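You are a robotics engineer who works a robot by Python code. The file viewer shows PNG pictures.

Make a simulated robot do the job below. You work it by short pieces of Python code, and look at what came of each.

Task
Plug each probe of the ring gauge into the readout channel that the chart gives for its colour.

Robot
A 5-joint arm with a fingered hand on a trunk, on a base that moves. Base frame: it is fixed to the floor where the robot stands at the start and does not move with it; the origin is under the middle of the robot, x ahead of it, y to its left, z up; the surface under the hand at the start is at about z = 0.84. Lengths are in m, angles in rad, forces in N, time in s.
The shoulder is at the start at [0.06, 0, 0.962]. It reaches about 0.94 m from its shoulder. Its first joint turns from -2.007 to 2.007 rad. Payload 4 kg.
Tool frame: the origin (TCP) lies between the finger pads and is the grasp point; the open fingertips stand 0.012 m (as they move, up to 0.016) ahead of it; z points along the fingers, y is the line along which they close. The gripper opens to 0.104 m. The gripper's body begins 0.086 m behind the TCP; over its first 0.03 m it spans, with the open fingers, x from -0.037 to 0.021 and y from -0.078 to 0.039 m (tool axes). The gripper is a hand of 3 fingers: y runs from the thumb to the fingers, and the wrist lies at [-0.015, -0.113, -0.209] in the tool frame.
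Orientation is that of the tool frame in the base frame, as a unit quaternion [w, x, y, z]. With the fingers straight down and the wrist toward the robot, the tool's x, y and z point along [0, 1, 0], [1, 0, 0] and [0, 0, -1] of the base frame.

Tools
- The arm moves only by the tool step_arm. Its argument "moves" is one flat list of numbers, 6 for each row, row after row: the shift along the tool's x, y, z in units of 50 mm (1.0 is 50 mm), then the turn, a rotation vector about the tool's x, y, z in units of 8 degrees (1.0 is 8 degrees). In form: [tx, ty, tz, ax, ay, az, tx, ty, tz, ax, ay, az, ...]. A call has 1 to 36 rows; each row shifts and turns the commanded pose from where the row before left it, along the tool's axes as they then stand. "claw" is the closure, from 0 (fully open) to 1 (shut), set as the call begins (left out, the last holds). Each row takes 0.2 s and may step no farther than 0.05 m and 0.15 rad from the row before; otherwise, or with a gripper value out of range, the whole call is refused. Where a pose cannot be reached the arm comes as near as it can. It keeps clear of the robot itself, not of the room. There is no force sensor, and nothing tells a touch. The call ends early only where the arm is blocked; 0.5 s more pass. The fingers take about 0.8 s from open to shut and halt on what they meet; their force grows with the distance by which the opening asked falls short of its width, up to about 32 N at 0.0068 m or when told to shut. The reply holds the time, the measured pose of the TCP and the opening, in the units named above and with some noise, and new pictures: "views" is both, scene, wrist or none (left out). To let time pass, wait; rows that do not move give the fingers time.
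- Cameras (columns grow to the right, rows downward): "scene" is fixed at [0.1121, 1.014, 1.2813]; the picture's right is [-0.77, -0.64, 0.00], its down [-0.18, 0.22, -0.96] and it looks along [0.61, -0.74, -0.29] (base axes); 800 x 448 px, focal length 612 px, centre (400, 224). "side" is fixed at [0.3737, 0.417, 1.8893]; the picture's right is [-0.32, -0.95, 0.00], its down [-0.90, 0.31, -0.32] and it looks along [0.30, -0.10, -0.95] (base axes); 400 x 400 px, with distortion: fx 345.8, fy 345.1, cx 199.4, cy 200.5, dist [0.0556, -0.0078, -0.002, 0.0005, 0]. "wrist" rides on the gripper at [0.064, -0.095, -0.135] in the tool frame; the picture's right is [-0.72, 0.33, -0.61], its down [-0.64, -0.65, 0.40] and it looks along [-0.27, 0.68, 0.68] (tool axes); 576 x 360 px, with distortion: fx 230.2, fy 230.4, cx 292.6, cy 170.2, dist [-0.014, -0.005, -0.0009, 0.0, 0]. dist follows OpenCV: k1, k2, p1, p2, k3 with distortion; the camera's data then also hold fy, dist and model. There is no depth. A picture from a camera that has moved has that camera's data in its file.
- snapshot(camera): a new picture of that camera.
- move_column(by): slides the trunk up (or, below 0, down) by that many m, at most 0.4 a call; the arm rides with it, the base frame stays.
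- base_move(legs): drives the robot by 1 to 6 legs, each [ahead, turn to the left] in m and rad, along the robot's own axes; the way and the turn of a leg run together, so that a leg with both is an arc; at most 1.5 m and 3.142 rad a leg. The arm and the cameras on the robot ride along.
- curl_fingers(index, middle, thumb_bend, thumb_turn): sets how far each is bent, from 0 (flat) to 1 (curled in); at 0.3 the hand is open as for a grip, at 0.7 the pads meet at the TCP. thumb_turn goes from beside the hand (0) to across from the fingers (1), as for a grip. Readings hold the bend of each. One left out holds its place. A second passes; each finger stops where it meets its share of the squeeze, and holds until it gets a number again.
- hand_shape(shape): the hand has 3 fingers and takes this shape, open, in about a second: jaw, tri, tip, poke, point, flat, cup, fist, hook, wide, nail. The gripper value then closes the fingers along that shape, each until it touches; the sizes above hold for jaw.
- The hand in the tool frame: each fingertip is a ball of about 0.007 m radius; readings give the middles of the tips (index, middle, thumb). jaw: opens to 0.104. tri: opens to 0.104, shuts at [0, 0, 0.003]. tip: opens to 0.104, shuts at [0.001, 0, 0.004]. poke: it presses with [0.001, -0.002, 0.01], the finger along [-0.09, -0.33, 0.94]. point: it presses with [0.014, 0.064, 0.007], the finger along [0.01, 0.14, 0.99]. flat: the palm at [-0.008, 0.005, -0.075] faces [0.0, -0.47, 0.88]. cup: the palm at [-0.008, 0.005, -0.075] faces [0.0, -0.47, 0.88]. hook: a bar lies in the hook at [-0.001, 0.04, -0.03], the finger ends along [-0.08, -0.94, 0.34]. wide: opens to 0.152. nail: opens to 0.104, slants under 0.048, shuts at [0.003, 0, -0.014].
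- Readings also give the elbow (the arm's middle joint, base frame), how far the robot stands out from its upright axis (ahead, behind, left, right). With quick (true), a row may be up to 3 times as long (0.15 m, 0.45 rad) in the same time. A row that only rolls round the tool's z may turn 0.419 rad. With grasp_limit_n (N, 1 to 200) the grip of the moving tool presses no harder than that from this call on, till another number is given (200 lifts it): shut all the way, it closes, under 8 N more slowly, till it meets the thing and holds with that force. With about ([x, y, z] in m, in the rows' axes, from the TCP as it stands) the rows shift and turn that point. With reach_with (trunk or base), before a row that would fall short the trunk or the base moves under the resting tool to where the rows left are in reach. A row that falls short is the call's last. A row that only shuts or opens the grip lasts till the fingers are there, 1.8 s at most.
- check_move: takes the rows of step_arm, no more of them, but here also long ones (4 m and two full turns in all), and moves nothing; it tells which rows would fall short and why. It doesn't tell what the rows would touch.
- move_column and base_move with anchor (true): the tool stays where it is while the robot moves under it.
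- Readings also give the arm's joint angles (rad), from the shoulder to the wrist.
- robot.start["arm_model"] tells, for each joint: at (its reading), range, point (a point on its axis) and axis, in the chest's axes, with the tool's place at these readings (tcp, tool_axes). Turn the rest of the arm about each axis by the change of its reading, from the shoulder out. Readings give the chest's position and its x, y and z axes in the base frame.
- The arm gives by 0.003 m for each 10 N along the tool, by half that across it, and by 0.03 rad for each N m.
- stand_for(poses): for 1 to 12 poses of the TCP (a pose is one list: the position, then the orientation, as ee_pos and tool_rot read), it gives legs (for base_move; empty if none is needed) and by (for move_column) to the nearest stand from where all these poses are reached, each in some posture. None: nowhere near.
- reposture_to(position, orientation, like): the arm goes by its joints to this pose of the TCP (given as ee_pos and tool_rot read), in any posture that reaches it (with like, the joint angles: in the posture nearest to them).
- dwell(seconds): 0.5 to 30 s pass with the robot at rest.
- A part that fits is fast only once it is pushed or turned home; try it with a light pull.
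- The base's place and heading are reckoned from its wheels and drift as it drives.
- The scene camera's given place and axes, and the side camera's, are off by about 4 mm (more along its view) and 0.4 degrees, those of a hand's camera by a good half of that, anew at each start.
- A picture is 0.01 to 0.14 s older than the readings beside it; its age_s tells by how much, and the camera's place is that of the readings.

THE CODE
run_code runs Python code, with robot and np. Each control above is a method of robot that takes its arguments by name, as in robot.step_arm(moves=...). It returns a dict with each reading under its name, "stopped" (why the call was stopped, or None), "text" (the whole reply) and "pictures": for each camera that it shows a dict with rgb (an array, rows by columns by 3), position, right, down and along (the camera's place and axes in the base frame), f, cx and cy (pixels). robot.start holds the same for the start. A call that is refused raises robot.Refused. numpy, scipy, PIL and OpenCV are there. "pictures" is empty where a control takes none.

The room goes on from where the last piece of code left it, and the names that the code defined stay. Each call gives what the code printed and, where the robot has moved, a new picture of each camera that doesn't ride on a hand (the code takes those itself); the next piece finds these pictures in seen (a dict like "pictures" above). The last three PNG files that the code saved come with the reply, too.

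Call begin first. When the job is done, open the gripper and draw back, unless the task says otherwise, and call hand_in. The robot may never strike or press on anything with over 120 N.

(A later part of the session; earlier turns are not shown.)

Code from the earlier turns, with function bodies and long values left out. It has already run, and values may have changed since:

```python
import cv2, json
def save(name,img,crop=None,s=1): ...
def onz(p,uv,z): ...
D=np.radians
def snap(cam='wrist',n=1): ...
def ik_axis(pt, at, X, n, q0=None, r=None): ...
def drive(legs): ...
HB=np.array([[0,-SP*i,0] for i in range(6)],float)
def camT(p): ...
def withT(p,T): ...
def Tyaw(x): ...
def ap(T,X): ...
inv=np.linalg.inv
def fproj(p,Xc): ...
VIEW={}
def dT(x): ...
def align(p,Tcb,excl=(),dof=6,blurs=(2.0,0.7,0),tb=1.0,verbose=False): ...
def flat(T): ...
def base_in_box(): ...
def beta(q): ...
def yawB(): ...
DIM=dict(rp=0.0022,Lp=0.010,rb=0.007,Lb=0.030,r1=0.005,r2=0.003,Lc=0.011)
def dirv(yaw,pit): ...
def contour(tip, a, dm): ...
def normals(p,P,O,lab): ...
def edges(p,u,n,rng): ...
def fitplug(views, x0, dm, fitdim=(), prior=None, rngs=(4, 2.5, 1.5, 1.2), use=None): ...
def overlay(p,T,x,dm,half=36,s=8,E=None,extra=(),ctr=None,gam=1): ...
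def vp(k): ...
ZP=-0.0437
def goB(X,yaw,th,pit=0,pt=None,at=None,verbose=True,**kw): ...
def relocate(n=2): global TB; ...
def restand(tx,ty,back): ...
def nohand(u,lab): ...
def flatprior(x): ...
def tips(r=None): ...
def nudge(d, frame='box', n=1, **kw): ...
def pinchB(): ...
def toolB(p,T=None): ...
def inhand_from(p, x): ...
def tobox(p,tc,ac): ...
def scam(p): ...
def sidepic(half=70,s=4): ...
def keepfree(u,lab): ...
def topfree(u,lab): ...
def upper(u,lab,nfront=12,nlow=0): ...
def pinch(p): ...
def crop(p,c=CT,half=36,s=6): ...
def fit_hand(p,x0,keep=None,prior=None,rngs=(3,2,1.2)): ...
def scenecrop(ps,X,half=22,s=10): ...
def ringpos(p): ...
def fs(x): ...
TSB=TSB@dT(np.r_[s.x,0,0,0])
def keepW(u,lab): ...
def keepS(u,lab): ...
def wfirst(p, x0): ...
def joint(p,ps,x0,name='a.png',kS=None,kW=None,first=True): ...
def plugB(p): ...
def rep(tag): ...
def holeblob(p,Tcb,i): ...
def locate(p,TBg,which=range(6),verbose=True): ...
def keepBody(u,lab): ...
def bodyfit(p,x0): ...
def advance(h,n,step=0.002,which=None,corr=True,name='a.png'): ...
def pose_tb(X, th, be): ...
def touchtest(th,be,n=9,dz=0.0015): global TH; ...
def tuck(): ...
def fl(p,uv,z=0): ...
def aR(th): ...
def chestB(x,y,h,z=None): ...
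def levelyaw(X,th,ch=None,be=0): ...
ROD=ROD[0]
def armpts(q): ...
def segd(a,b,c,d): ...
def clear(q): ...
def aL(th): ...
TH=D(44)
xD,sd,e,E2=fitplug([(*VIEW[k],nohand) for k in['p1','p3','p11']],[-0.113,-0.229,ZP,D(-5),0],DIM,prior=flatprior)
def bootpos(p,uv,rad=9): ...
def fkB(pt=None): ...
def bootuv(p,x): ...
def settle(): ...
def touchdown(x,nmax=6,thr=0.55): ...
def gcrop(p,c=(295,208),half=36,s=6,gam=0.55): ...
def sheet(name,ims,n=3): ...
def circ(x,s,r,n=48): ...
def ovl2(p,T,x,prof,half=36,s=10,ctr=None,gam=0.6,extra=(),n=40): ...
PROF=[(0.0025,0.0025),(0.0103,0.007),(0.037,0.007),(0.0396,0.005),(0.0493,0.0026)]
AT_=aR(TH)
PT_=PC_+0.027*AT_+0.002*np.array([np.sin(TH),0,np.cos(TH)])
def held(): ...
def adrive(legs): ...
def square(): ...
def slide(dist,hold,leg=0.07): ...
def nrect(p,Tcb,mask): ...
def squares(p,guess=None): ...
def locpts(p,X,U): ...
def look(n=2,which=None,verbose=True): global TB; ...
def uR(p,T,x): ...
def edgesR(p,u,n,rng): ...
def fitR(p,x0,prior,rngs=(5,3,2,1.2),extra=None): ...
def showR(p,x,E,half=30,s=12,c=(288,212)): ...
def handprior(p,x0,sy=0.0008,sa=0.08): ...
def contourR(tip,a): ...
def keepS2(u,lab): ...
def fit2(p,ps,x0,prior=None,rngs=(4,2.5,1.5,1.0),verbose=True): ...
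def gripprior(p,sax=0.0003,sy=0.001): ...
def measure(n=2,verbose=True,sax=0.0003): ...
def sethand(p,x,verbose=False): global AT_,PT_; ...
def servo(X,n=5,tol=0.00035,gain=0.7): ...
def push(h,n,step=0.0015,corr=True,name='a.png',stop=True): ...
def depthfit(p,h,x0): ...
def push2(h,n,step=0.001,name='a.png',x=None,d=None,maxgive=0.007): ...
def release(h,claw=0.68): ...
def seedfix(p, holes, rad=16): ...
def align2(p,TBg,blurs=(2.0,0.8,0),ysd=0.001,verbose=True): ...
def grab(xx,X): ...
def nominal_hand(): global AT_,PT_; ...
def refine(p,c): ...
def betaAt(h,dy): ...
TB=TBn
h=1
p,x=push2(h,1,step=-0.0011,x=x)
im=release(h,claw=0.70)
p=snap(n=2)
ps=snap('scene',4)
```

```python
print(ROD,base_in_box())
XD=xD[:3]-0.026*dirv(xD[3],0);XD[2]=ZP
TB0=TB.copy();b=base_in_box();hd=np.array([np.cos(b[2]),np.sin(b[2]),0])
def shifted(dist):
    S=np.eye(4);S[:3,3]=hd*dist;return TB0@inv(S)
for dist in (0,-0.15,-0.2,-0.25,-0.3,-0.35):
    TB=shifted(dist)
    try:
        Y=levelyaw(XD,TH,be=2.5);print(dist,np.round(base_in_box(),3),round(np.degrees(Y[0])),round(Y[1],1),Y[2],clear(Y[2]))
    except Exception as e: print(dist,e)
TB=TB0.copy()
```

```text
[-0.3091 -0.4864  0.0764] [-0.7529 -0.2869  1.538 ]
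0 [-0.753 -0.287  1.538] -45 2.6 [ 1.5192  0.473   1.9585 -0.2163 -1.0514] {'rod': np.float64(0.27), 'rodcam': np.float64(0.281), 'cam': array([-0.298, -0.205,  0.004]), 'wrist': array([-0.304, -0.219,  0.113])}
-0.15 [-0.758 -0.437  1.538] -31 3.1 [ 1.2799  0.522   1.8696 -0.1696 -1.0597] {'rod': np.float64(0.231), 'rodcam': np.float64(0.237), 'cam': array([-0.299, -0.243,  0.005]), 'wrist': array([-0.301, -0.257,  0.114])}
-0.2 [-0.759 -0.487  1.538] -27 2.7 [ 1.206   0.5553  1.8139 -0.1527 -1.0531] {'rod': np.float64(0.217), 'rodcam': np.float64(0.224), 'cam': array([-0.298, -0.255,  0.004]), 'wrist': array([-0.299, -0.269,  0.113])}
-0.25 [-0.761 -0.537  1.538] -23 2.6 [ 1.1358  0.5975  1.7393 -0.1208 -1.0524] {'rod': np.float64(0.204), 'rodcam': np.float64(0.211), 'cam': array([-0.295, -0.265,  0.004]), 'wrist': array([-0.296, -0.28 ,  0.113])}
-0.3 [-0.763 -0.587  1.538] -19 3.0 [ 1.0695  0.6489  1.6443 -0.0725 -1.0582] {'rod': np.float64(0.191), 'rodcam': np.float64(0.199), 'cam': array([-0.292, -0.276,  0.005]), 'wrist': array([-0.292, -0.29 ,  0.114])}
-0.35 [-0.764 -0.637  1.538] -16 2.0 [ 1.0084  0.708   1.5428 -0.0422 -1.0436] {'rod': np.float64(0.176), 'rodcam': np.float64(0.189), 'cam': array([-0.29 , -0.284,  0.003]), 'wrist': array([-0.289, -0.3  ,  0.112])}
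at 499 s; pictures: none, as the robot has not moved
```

```python
goB([-0.16,0.03,0.09],D(-15),TH,claw=0.72)
drive([[-0.28,0]]);print(base_in_box())
goB([-0.13,-0.20,0.07],D(-8),TH);settle()
p=snap(n=2);save('b.png',cv2.resize(p['rgb'],None,fx=2,fy=2,interpolation=cv2.INTER_CUBIC))
T=inv(camT(p))@TB;im=cv2.resize(p['rgb'],None,fx=2,fy=2,interpolation=cv2.INTER_CUBIC)
for u in fproj(p,ap(T,np.array(HB))): cv2.circle(im,tuple(int(v) for v in (u+.5)*2),5,(255,0,0),1)
save('b.png',im)
```

```text
at [-0.1611  0.0277  0.0909] beta 12.1 q [ 1.1    0.374  1.623  0.326 -1.204]
base [0.1942, -0.2665, 1.533] None
[-0.7635 -0.5542  1.533 ]
at [-0.1302 -0.199   0.072 ] beta 18.5 q [ 1.065  0.574  1.346  0.48  -1.337]
at 504 s; pictures: scene, side, b.png
```

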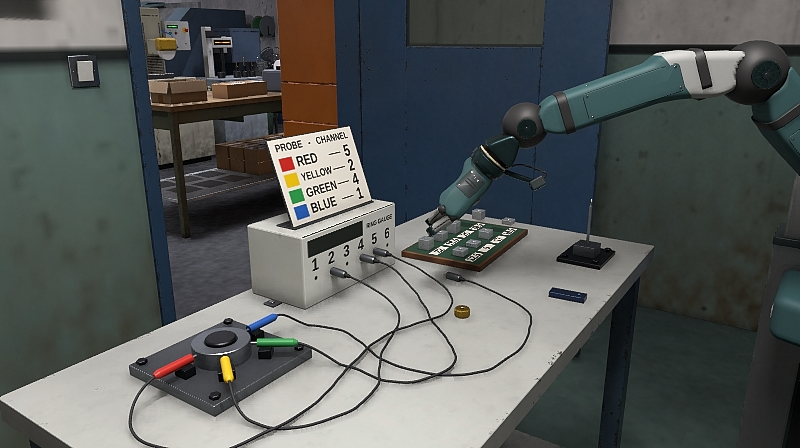

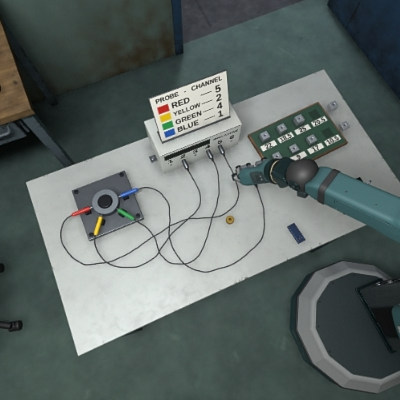

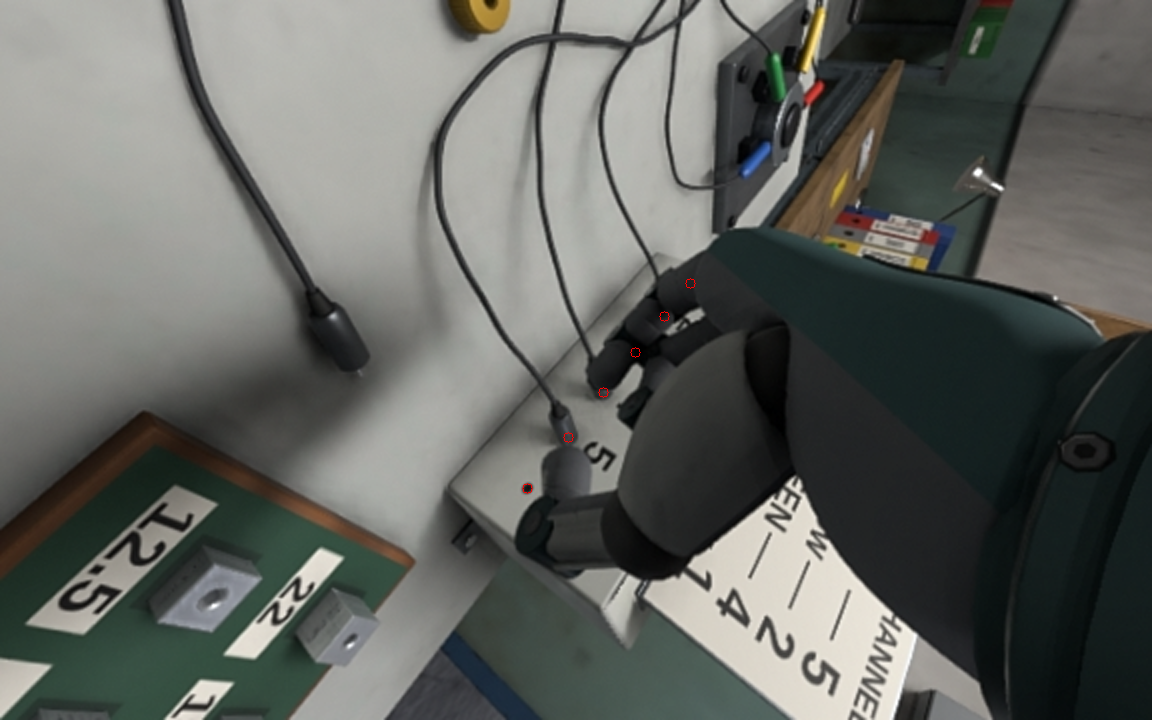

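```python
pD0=p
goB([-0.11,-0.16,0.12],D(0),TH);settle()
p=snap(n=2);TB=align2(p,TB,blurs=(4,2,0.8,0),ysd=0.01);VIEW['D1']=[p,inv(camT(p))@TB];VIEW['D0']=[pD0,inv(camT(pD0))@TB]
xx,sd,e,E=fitplug([(*VIEW['D1'],nohand)],xD,DIM,prior=flatprior);print(xx,np.degrees(xx[3]),e)
xx0,sd,e,E=fitplug([(*VIEW['D0'],nohand)],xD,DIM,prior=flatprior);print(xx0,np.degrees(xx0[3]),e)
P0=withT(pD0,inv(VIEW['D0'][1]))
for uv in ((145,412),(413,563),(0,530)): print(uv,onz(P0,np.array(uv)/2,-0.037))
save('b.png',cv2.resize(p['rgb'],None,fx=2,fy=2,interpolation=cv2.INTER_CUBIC))
save('a.png',np.hstack([ovl2(*VIEW['D1'],xx,PROF,half=45,s=8),ovl2(*VIEW['D0'],xx0,PROF,half=45,s=8)]))
```

```text
at [-0.1104 -0.1573  0.1201] beta 24.4 q [ 1.021  0.707  0.97   0.78  -1.47 ]
align mm [-0.14 -0.98  0.71] yaw -0.006 sg 7.8 n 3593
[-0.1154 -0.2324 -0.0437 -0.1226 -0.0025] -7.02660241097839 0.09791672338073637
[-0.115  -0.2321 -0.0437 -0.1252 -0.0008] -7.171997438618436 0.09827913895740695
(145, 412) [-0.1674 -0.2911 -0.037 ]
(413, 563) [ 0.0148 -0.2831 -0.037 ]
(0, 530) [-0.1653 -0.3369 -0.037 ]
at 505 s; pictures: scene, side, b.png, a.png
```

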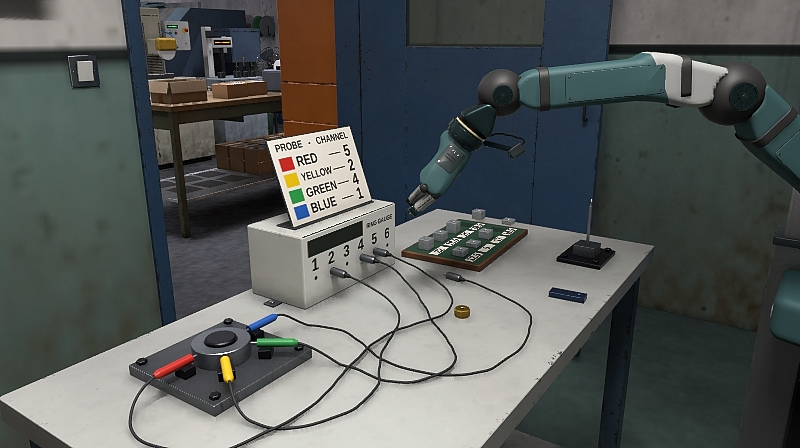

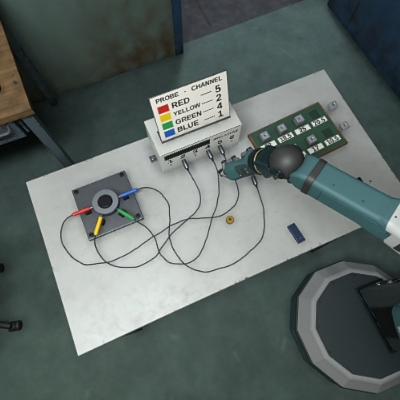

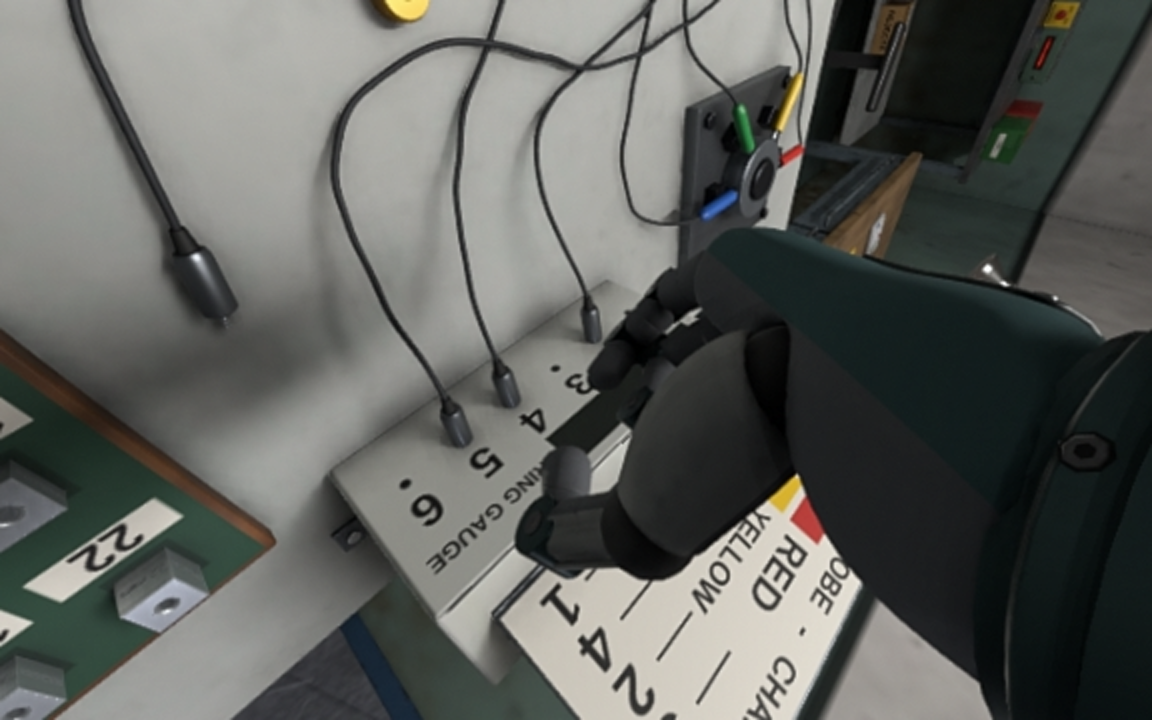

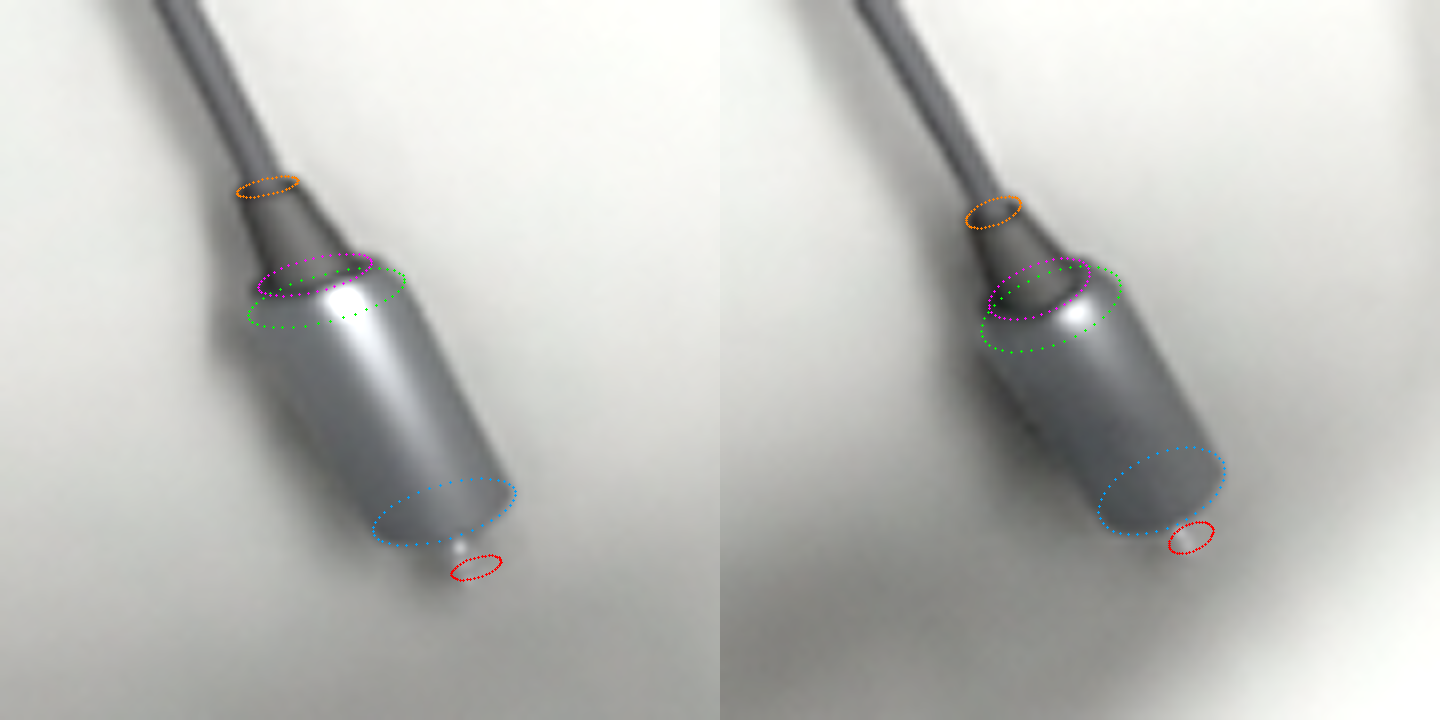

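```python
xD=0.5*(xx+xx0);X=xD[:3]-0.026*dirv(xD[3],0);X[2]=ZP
Yl=levelyaw(X,TH,be=2.5);Y=Yl[0];print(np.degrees(Y),Yl[1],clear(Yl[2]))
goB(X+[0,0,0.06],Y,TH,claw=0.72);settle();p=snap(n=2);V=[p,inv(camT(p))@TB]
xx,sd,e,E=fitplug([(*V,nohand)],xD,DIM,prior=flatprior);print(xx,e)
goB(X+[0,0,0.02],Y,TH,step=0.012);settle();p=snap(n=2);VIEW['D4']=[p,inv(camT(p))@TB]
print(pinch(p),X)
xx,sd,e,E=fitplug([(*VIEW['D4'],nohand)],xD,DIM,prior=lambda x:np.r_[(x[2]-ZP)/0.002,x[4]/0.02,(x[0]-xD[0])/0.002]);print(xx,sd,e)
save('a.png',ovl2(*VIEW['D4'],xx,PROF,half=60,s=6));save('b.png',cv2.resize(p['rgb'],None,fx=2,fy=2,interpolation=cv2.INTER_CUBIC))
```

```text
-20.99999999999994 2.904601122817055 {'rod': np.float64(0.199), 'rodcam': np.float64(0.206), 'cam': array([-0.293, -0.27 ,  0.005]), 'wrist': array([-0.293, -0.284,  0.114])}
at [-0.1424 -0.2296  0.0145] beta 2.9 q [ 1.107  0.517  1.677  0.023 -1.059]
[-0.116  -0.2302 -0.0437 -0.1255 -0.0047] 0.1551785350326726
at [-0.1411 -0.2289 -0.0213] beta 2.9 q [ 1.107  0.578  1.696 -0.058 -1.058]
[-0.1413 -0.2291 -0.0221] [-0.141  -0.229  -0.0437]
[-0.1151 -0.2308 -0.0433 -0.1251 -0.0005] [0.002  0.0009 0.0018 0.082  0.02  ] 0.04495487007104911
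at 509 s; pictures: scene, side, a.png, b.png
```

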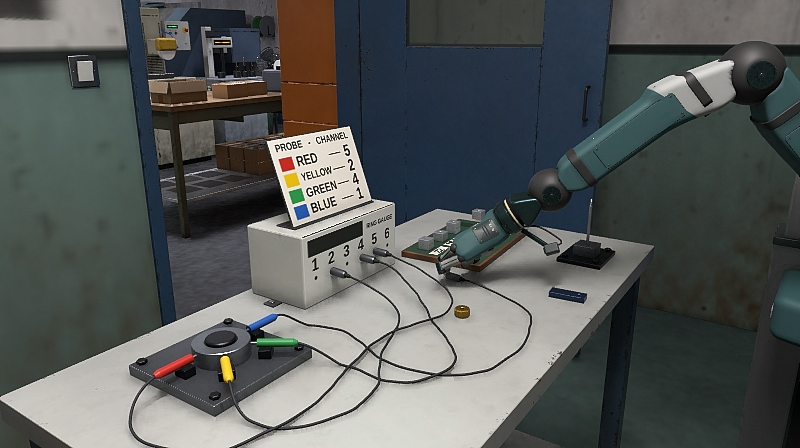

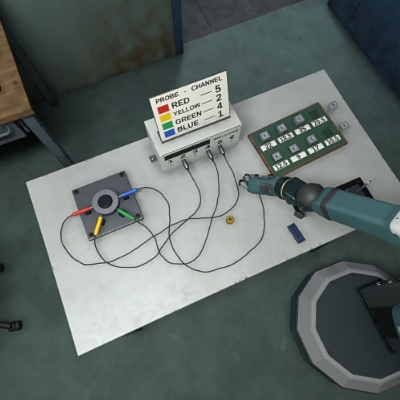

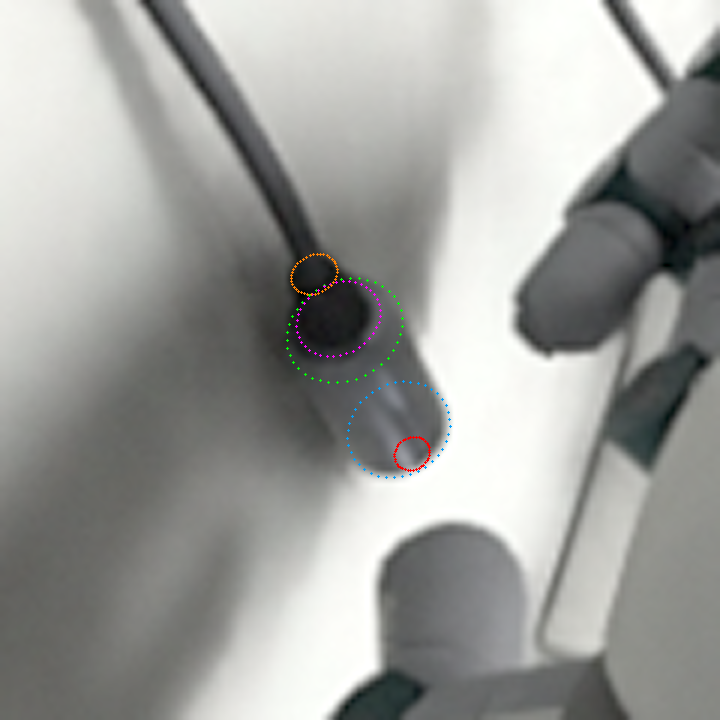

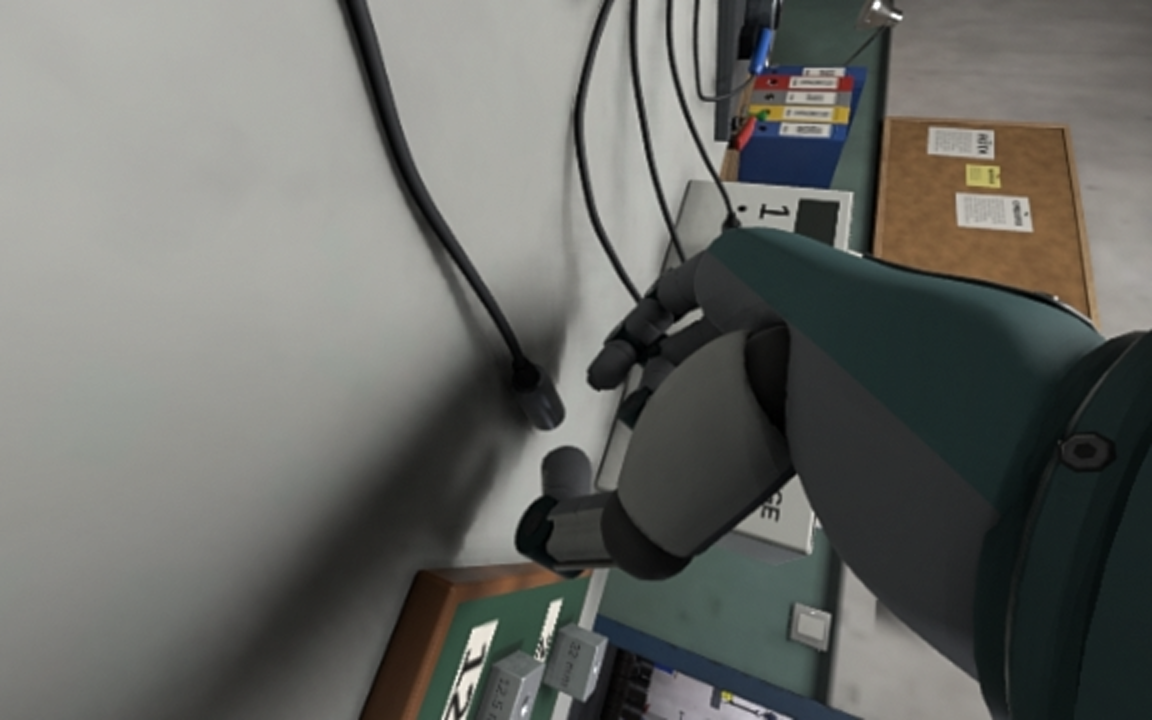

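```python
X=xx[:3]-0.026*dirv(xx[3],0)
grab(xx,X)
```

```text
0 [-140.5 -227.1  -37.2] [-139.7 -226.4  -36.5] [279.51 195.5 ] [0.002, 0.0225, -0.0138] [0.0022, -0.0228, -0.0152]
1 [-139.6 -226.6  -38.3] [-139.7 -226.4  -37.7] [280.72 196.26] [0.002, 0.0225, -0.0138] [0.0022, -0.0228, -0.0152]
2 [-140.4 -225.5  -40.1] [-139.4 -226.2  -38.4] [282.62 196.36] [0.002, 0.0225, -0.0138] [0.0022, -0.0228, -0.0152]
3 [-139.2 -227.   -41.7] [-139.2 -226.2  -39.9] [284.99 196.66] [0.002, 0.0225, -0.0138] [0.0022, -0.0228, -0.0152]
4 [-139.1 -227.1  -41.7] [-138.9 -227.4  -40.7] [285.07 196.32] [0.002, 0.0225, -0.0138] [0.0022, -0.0228, -0.0152]
5 [-139.  -227.1  -40.4] [-140.1 -226.7  -40.7] [285.36 196.45] [0.002, 0.0212, -0.0127] [0.0022, -0.0228, -0.0152]
shut [[0.004, 0.0074, -0.0143], [-0.0087, -0.0037, -0.057], [0.0028, -0.0168, -0.0151]] 0.0094
[[0.0043, 0.008, -0.0139], [-0.0096, -0.004, -0.0537], [0.0016, -0.0188, -0.0155]] 0.0098
[[0.0043, 0.008, -0.0139], [-0.0096, -0.004, -0.0537], [0.0016, -0.0188, -0.0155]] 0.0097
10 [[0.0041, 0.0063, -0.0131], [-0.0088, -0.0029, -0.0568], [0.0035, -0.0173, -0.0145]] 0.0077
16 [[0.0041, 0.0063, -0.0131], [-0.0082, -0.001, -0.0585], [0.0035, -0.0173, -0.0145]] 0.0071
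at 525 s; pictures: scene, side, a.png
```

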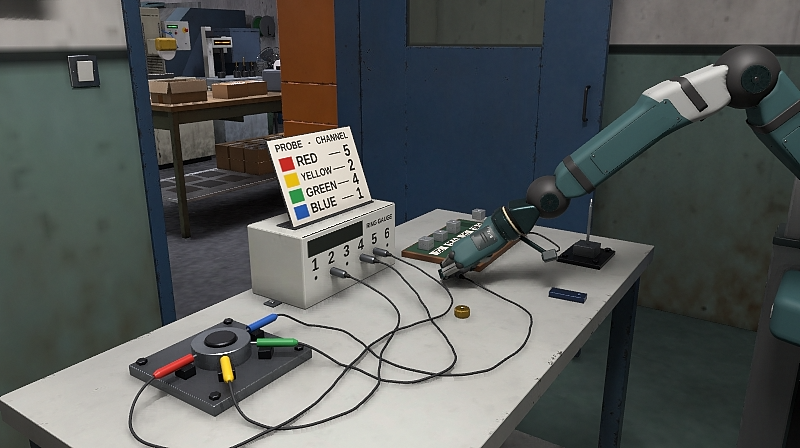

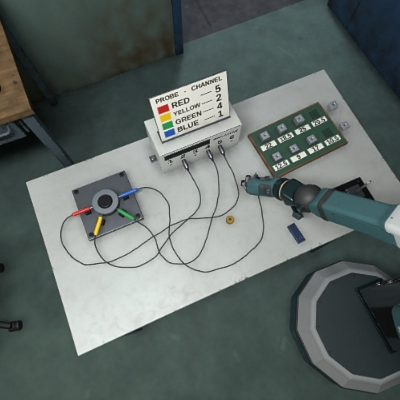

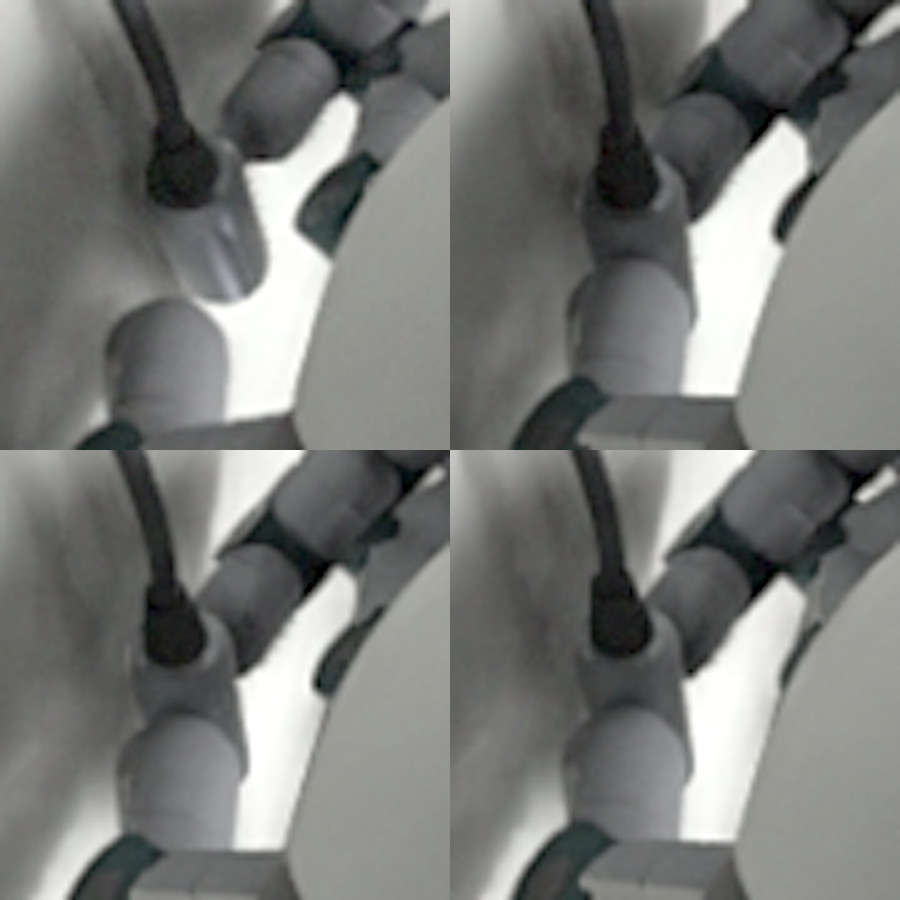

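```python
nominal_hand()
nudge([0.003,0,0.02],n=4,pt=PT_,at=AT_)
goB([-0.11,-0.235,0.04],D(-18),TH,pt=PT_,at=AT_,step=0.008,astep=0.04)
for Xw in ([-0.12,-0.22,0.16],[-0.13,-0.1,0.17],[-0.13,0.0,0.17]):
    q,e=ik_axis(PT_,AT_,ap(TB,np.array(Xw)),TB[:3,:3]@dirv(D(-12),D(12)));print(e,q,beta(q),clear(q))
goB([-0.12,-0.22,0.16],D(-12),TH,pit=D(12),pt=PT_,at=AT_,step=0.01,astep=0.04);r=settle();print(r['fingertips'],r['gripper_width'])
p=snap(n=2);save('b.png',cv2.resize(p['rgb'],None,fx=2,fy=2,interpolation=cv2.INTER_CUBIC))
```

```text
at [-0.1098 -0.2358  0.0383] beta 7.0 q [ 1.098  0.515  1.569  0.188 -1.119]
1.1533388697970715e-05 [ 1.0656  0.3399  1.594   0.1566 -1.2604] 5.008960787579326 {'rod': np.float64(0.299), 'rodcam': np.float64(0.232), 'cam': array([-0.299, -0.269,  0.18 ]), 'wrist': array([-0.318, -0.274,  0.289])}
1.1533260074969576e-05 [ 0.9202  0.446   1.4966 -0.0347 -1.0487] -10.18239405117169 {'rod': np.float64(0.336), 'rodcam': np.float64(0.323), 'cam': array([-0.307, -0.161,  0.166]), 'wrist': array([-0.33 , -0.195,  0.268])}
1.153339122395014e-05 [ 0.8237  0.6125  1.346  -0.2526 -0.8768] -25.15278214198383 {'rod': np.float64(0.353), 'rodcam': np.float64(0.407), 'cam': array([-0.302, -0.066,  0.14 ]), 'wrist': array([-0.329, -0.126,  0.229])}
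at [-0.1208 -0.2185  0.1613] beta 5.0 q [ 1.063  0.339  1.593  0.157 -1.262]
[[0.0038, 0.0058, -0.0131], [-0.0082, -0.001, -0.0585], [0.0031, -0.0165, -0.0136]] 0.0064
at 532 s; pictures: scene, side, b.png
```

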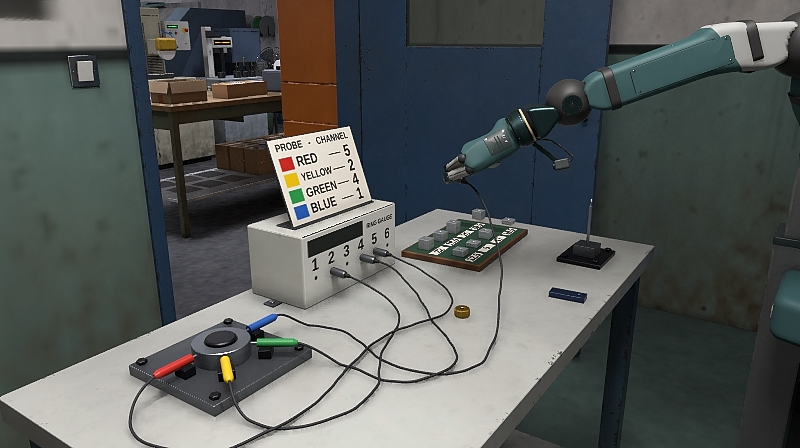

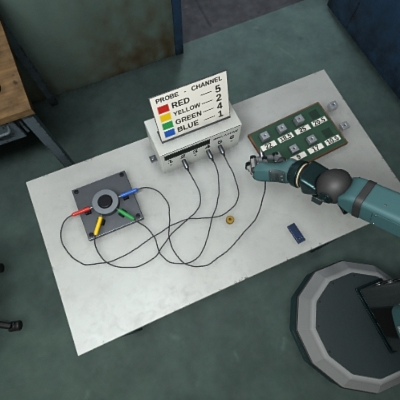

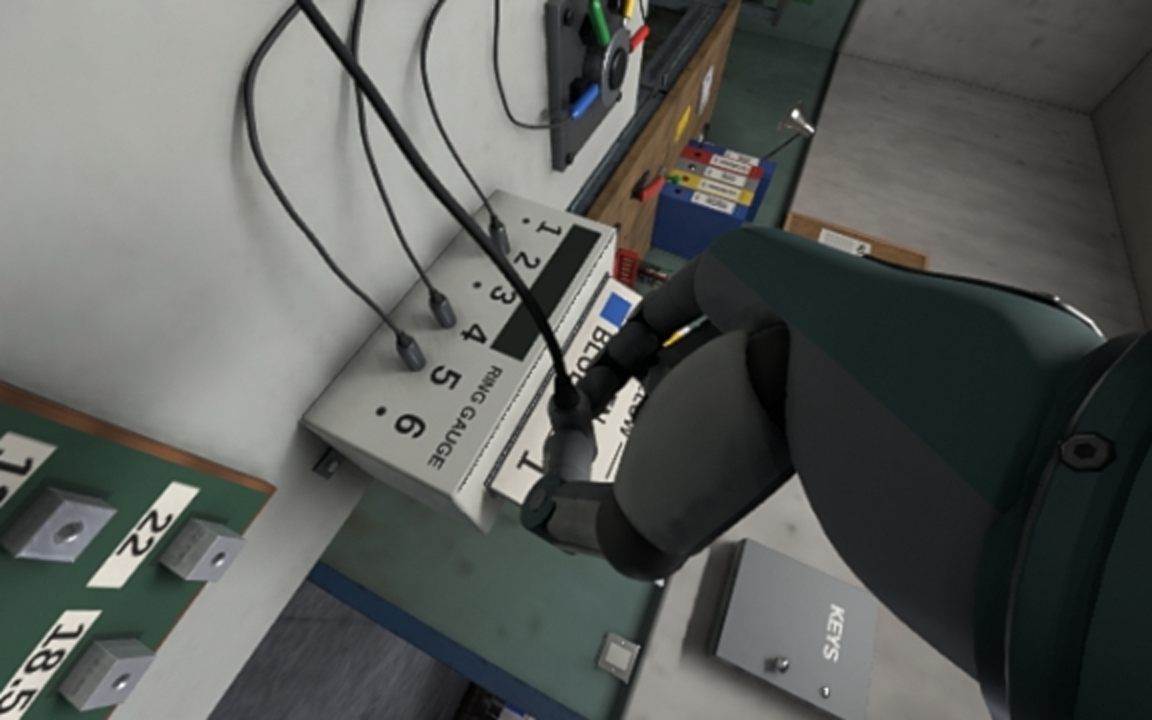

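```python
goB([-0.12,-0.22,0.18],D(-10),TH,pit=D(12),pt=PT_,at=AT_,step=0.01,astep=0.04)
ims=[]
for k in range(2):
    r=drive([[0.11,0]]);print(base_in_box(),held(),r['fingertips'][0],r['fingertips'][2])
    ps=snap('scene',2);print(ringpos(ps)[0]);ims.append(cv2.resize(ps['rgb'][140:420,250:550],None,fx=2.4,fy=2.4,interpolation=cv2.INTER_CUBIC))
save('a.png',np.hstack(ims))
p=snap(n=2);save('b.png',cv2.resize(p['rgb'],None,fx=2,fy=2,interpolation=cv2.INTER_CUBIC))
```

```text
at [-0.1203 -0.22    0.1794] beta 7.9 q [ 1.065  0.332  1.536  0.257 -1.306]
base [0.1989, -0.1576, 1.531] None
[-0.757  -0.4489  1.537 ] [-115.9 -112.9  180.3] [0.0038, 0.0058, -0.0131] [0.0031, -0.0165, -0.0136]
[-0.2269 -0.1022 -0.0437]
base [0.204, -0.0533, 1.522] None
[-0.7526 -0.3446  1.528 ] [-112.1   -6.4  179.8] [0.0044, 0.007, -0.0129] [0.0031, -0.0166, -0.0139]
[-0.2268 -0.1024 -0.0437]
at 536 s; pictures: scene, side, a.png, b.png
```

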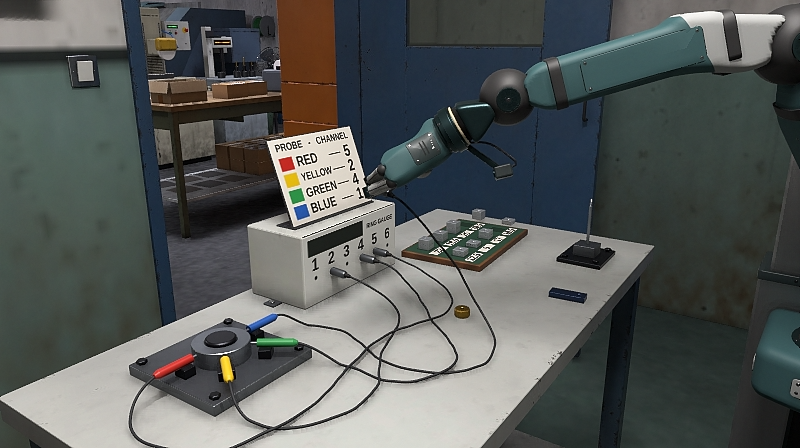

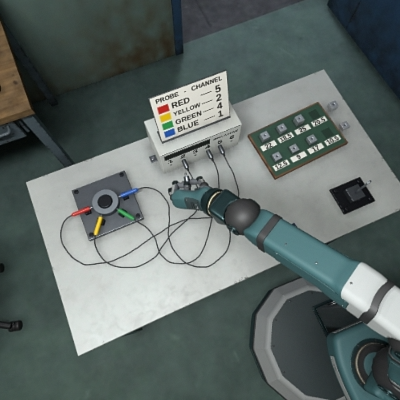

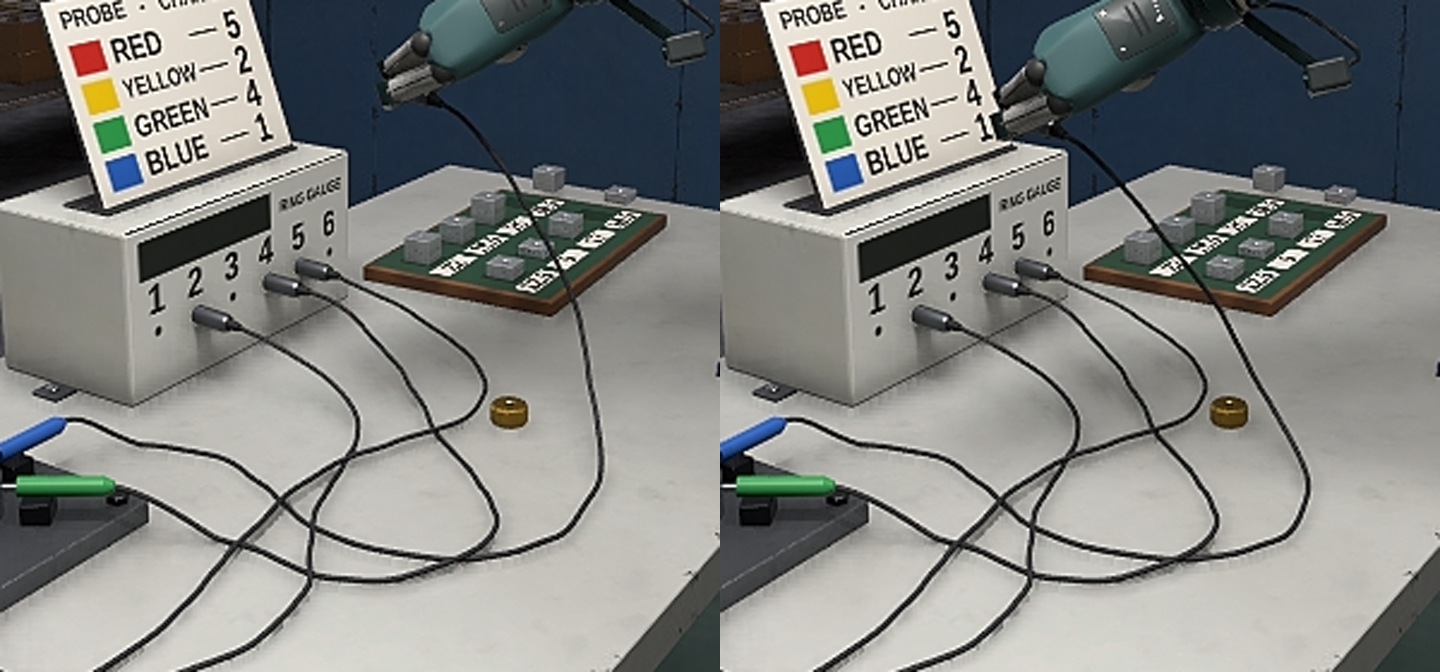

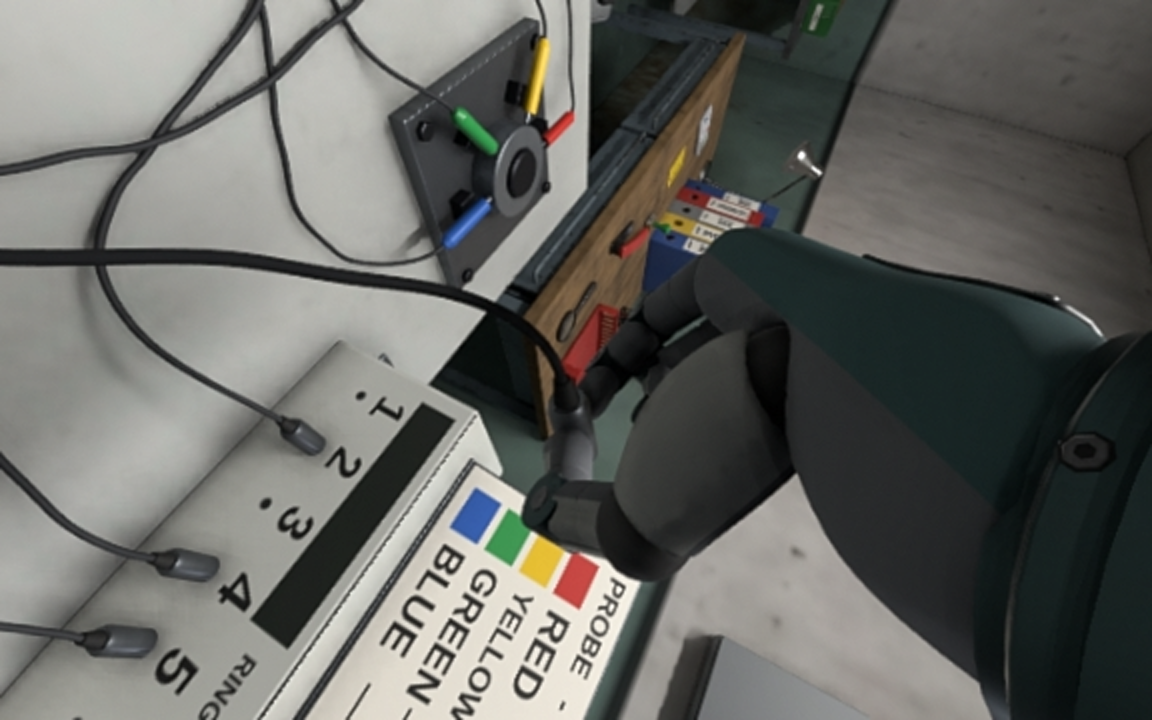

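```python
TB=align2(p,TB,blurs=(4,2,0.8,0),ysd=0.01);print(base_in_box())
r=drive([[0.11,0]]);print(base_in_box(),held(),r['fingertips'][0],r['fingertips'][2])
settle();p=snap(n=2);TB=align2(p,TB,blurs=(4,2,0.8,0),ysd=0.01);print(base_in_box(),betaAt(0,0))
ims=[]
for Xw,yw,pt_ in (([-0.075,0.08,0.11],-5,6),([-0.06,0.05,0.04],0,0)):
    goB(Xw,D(yw),TH,pit=D(pt_),pt=PT_,at=AT_,step=0.01,astep=0.04);r=settle();print(r['fingertips'],r['gripper_width'])
    ps=snap('scene',2);print(ringpos(ps)[0]);ims.append(cv2.resize(ps['rgb'][140:420,250:550],None,fx=2.4,fy=2.4,interpolation=cv2.INTER_CUBIC))
save('a.png',np.hstack(ims))
p=snap(n=2);save('b.png',cv2.resize(p['rgb'],None,fx=2,fy=2,interpolation=cv2.INTER_CUBIC))
```

```text
align mm [ 0.03 -2.63 -1.44] yaw -0.0018 sg 8.2 n 4114
[-0.7521 -0.3432  1.5298]
base [0.2098, 0.0603, 1.526] None
[-0.7472 -0.2296  1.5338] [-107.1  107.9  181.1] [0.0044, 0.007, -0.0129] [0.0031, -0.0166, -0.0139]
align mm [-0.6  -1.24  2.85] yaw -0.0028 sg 5.4 n 1679
[-0.7461 -0.2305  1.5366] (np.float64(35.4), np.True_, array([ 1.2585,  0.8295,  1.0842,  0.6129, -1.7616]))
at [-0.0732  0.078   0.11  ] beta 21.4 q [ 1.119  0.499  1.388  0.452 -1.478]
[[0.0044, 0.007, -0.0129], [-0.0082, -0.001, -0.0585], [0.0021, -0.0163, -0.0142]] 0.0054
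[-0.2269 -0.1024 -0.0437]
at [-0.0612  0.0493  0.0405] beta 31.3 q [ 1.166  0.621  1.328  0.557 -1.651]
[[0.0044, 0.007, -0.0129], [-0.0082, -0.001, -0.0585], [0.0021, -0.0163, -0.0142]] 0.0054
[-0.2262 -0.1062 -0.0437]
at 544 s; pictures: scene, side, a.png, b.png
```

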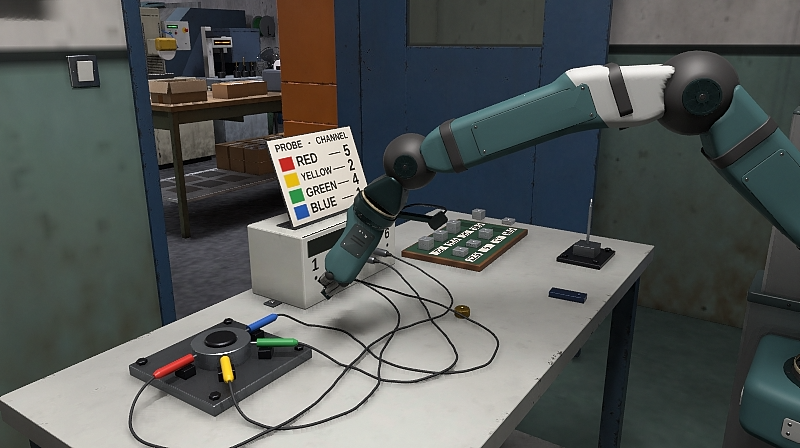

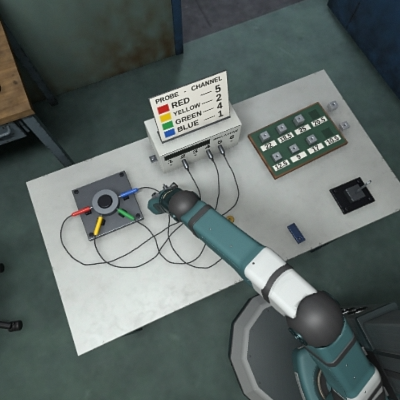

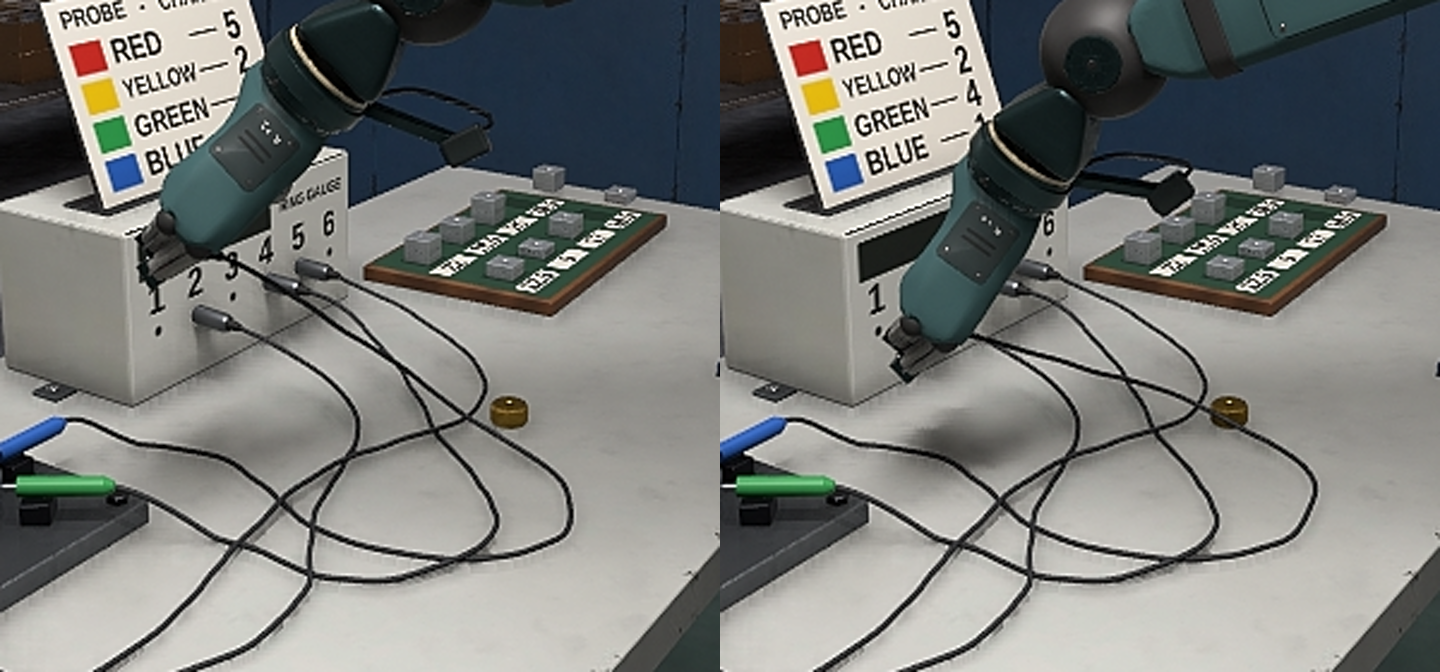

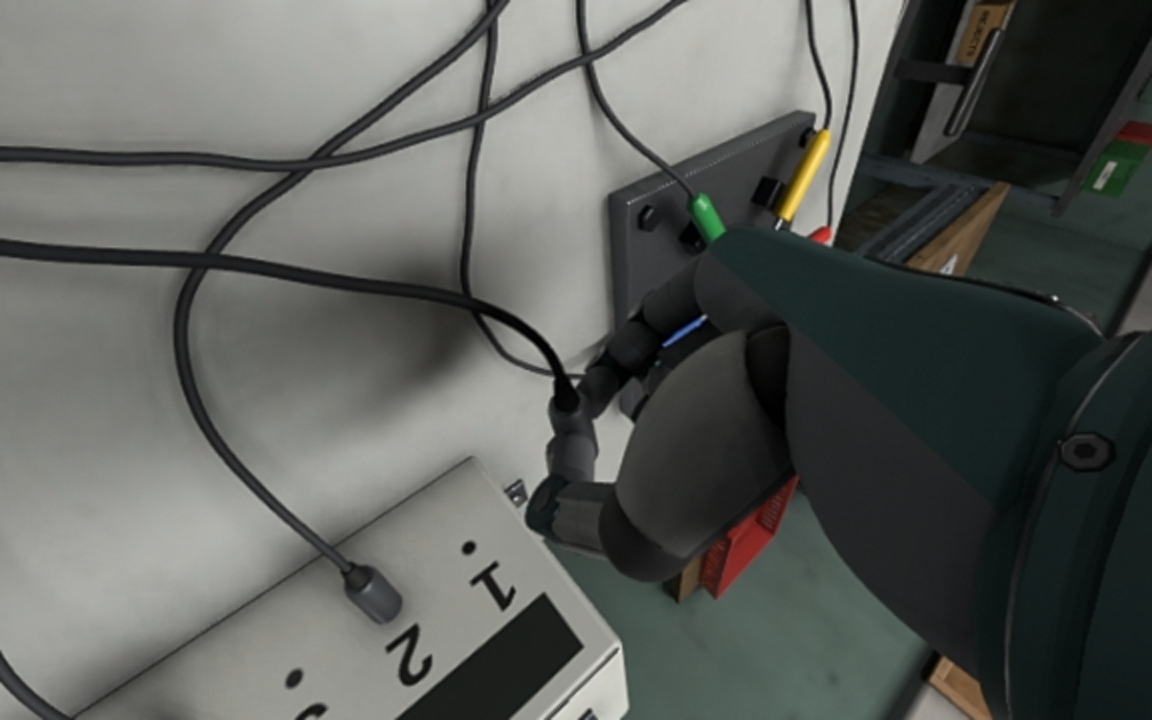

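```python
goB([-0.045,0.04,0.035],D(33),TH,pt=PT_,at=AT_,step=0.008,astep=0.04);r=settle();print(r['fingertips'],r['gripper_width'])
p=snap(n=3);ps=snap('scene',4)
save('b.png',cv2.resize(p['rgb'],None,fx=2,fy=2,interpolation=cv2.INTER_CUBIC))
TB=align2(p,TB,blurs=(4,2,0.8,0),ysd=0.01)
print(PT_,AT_,plugB(p))
x,im=fit2(p,ps,plugB(p));save('a.png',im)
T=toolB(p);print(ap(inv(T),x[:3]),T[:3,:3].T@dirv(x[3],x[4]))
```

```text
at [-0.043   0.0396  0.0339] beta 56.0 q [ 1.206  0.625  1.375  0.531 -2.393]
[[0.0044, 0.007, -0.0129], [-0.0082, -0.001, -0.0585], [0.0029, -0.0167, -0.0152]] 0.0067
align mm [ 1.8  -0.91 -0.3 ] yaw -0.004 sg 6.2 n 2881
[-0.0171 -0.0055  0.0078] [-0.7193  0.      0.6947] [-0.0466  0.0395  0.0331  0.5779 -0.0004]
tip mm [-48.92  36.69  33.8 ] deg [34.   1.1] sd [0.17 0.16 0.23] [0.3 0.5] rms 0.22
[-0.0142 -0.0067  0.0057] [-0.7351 -0.0074  0.678 ]
at 548 s; pictures: scene, side, b.png, a.png
```

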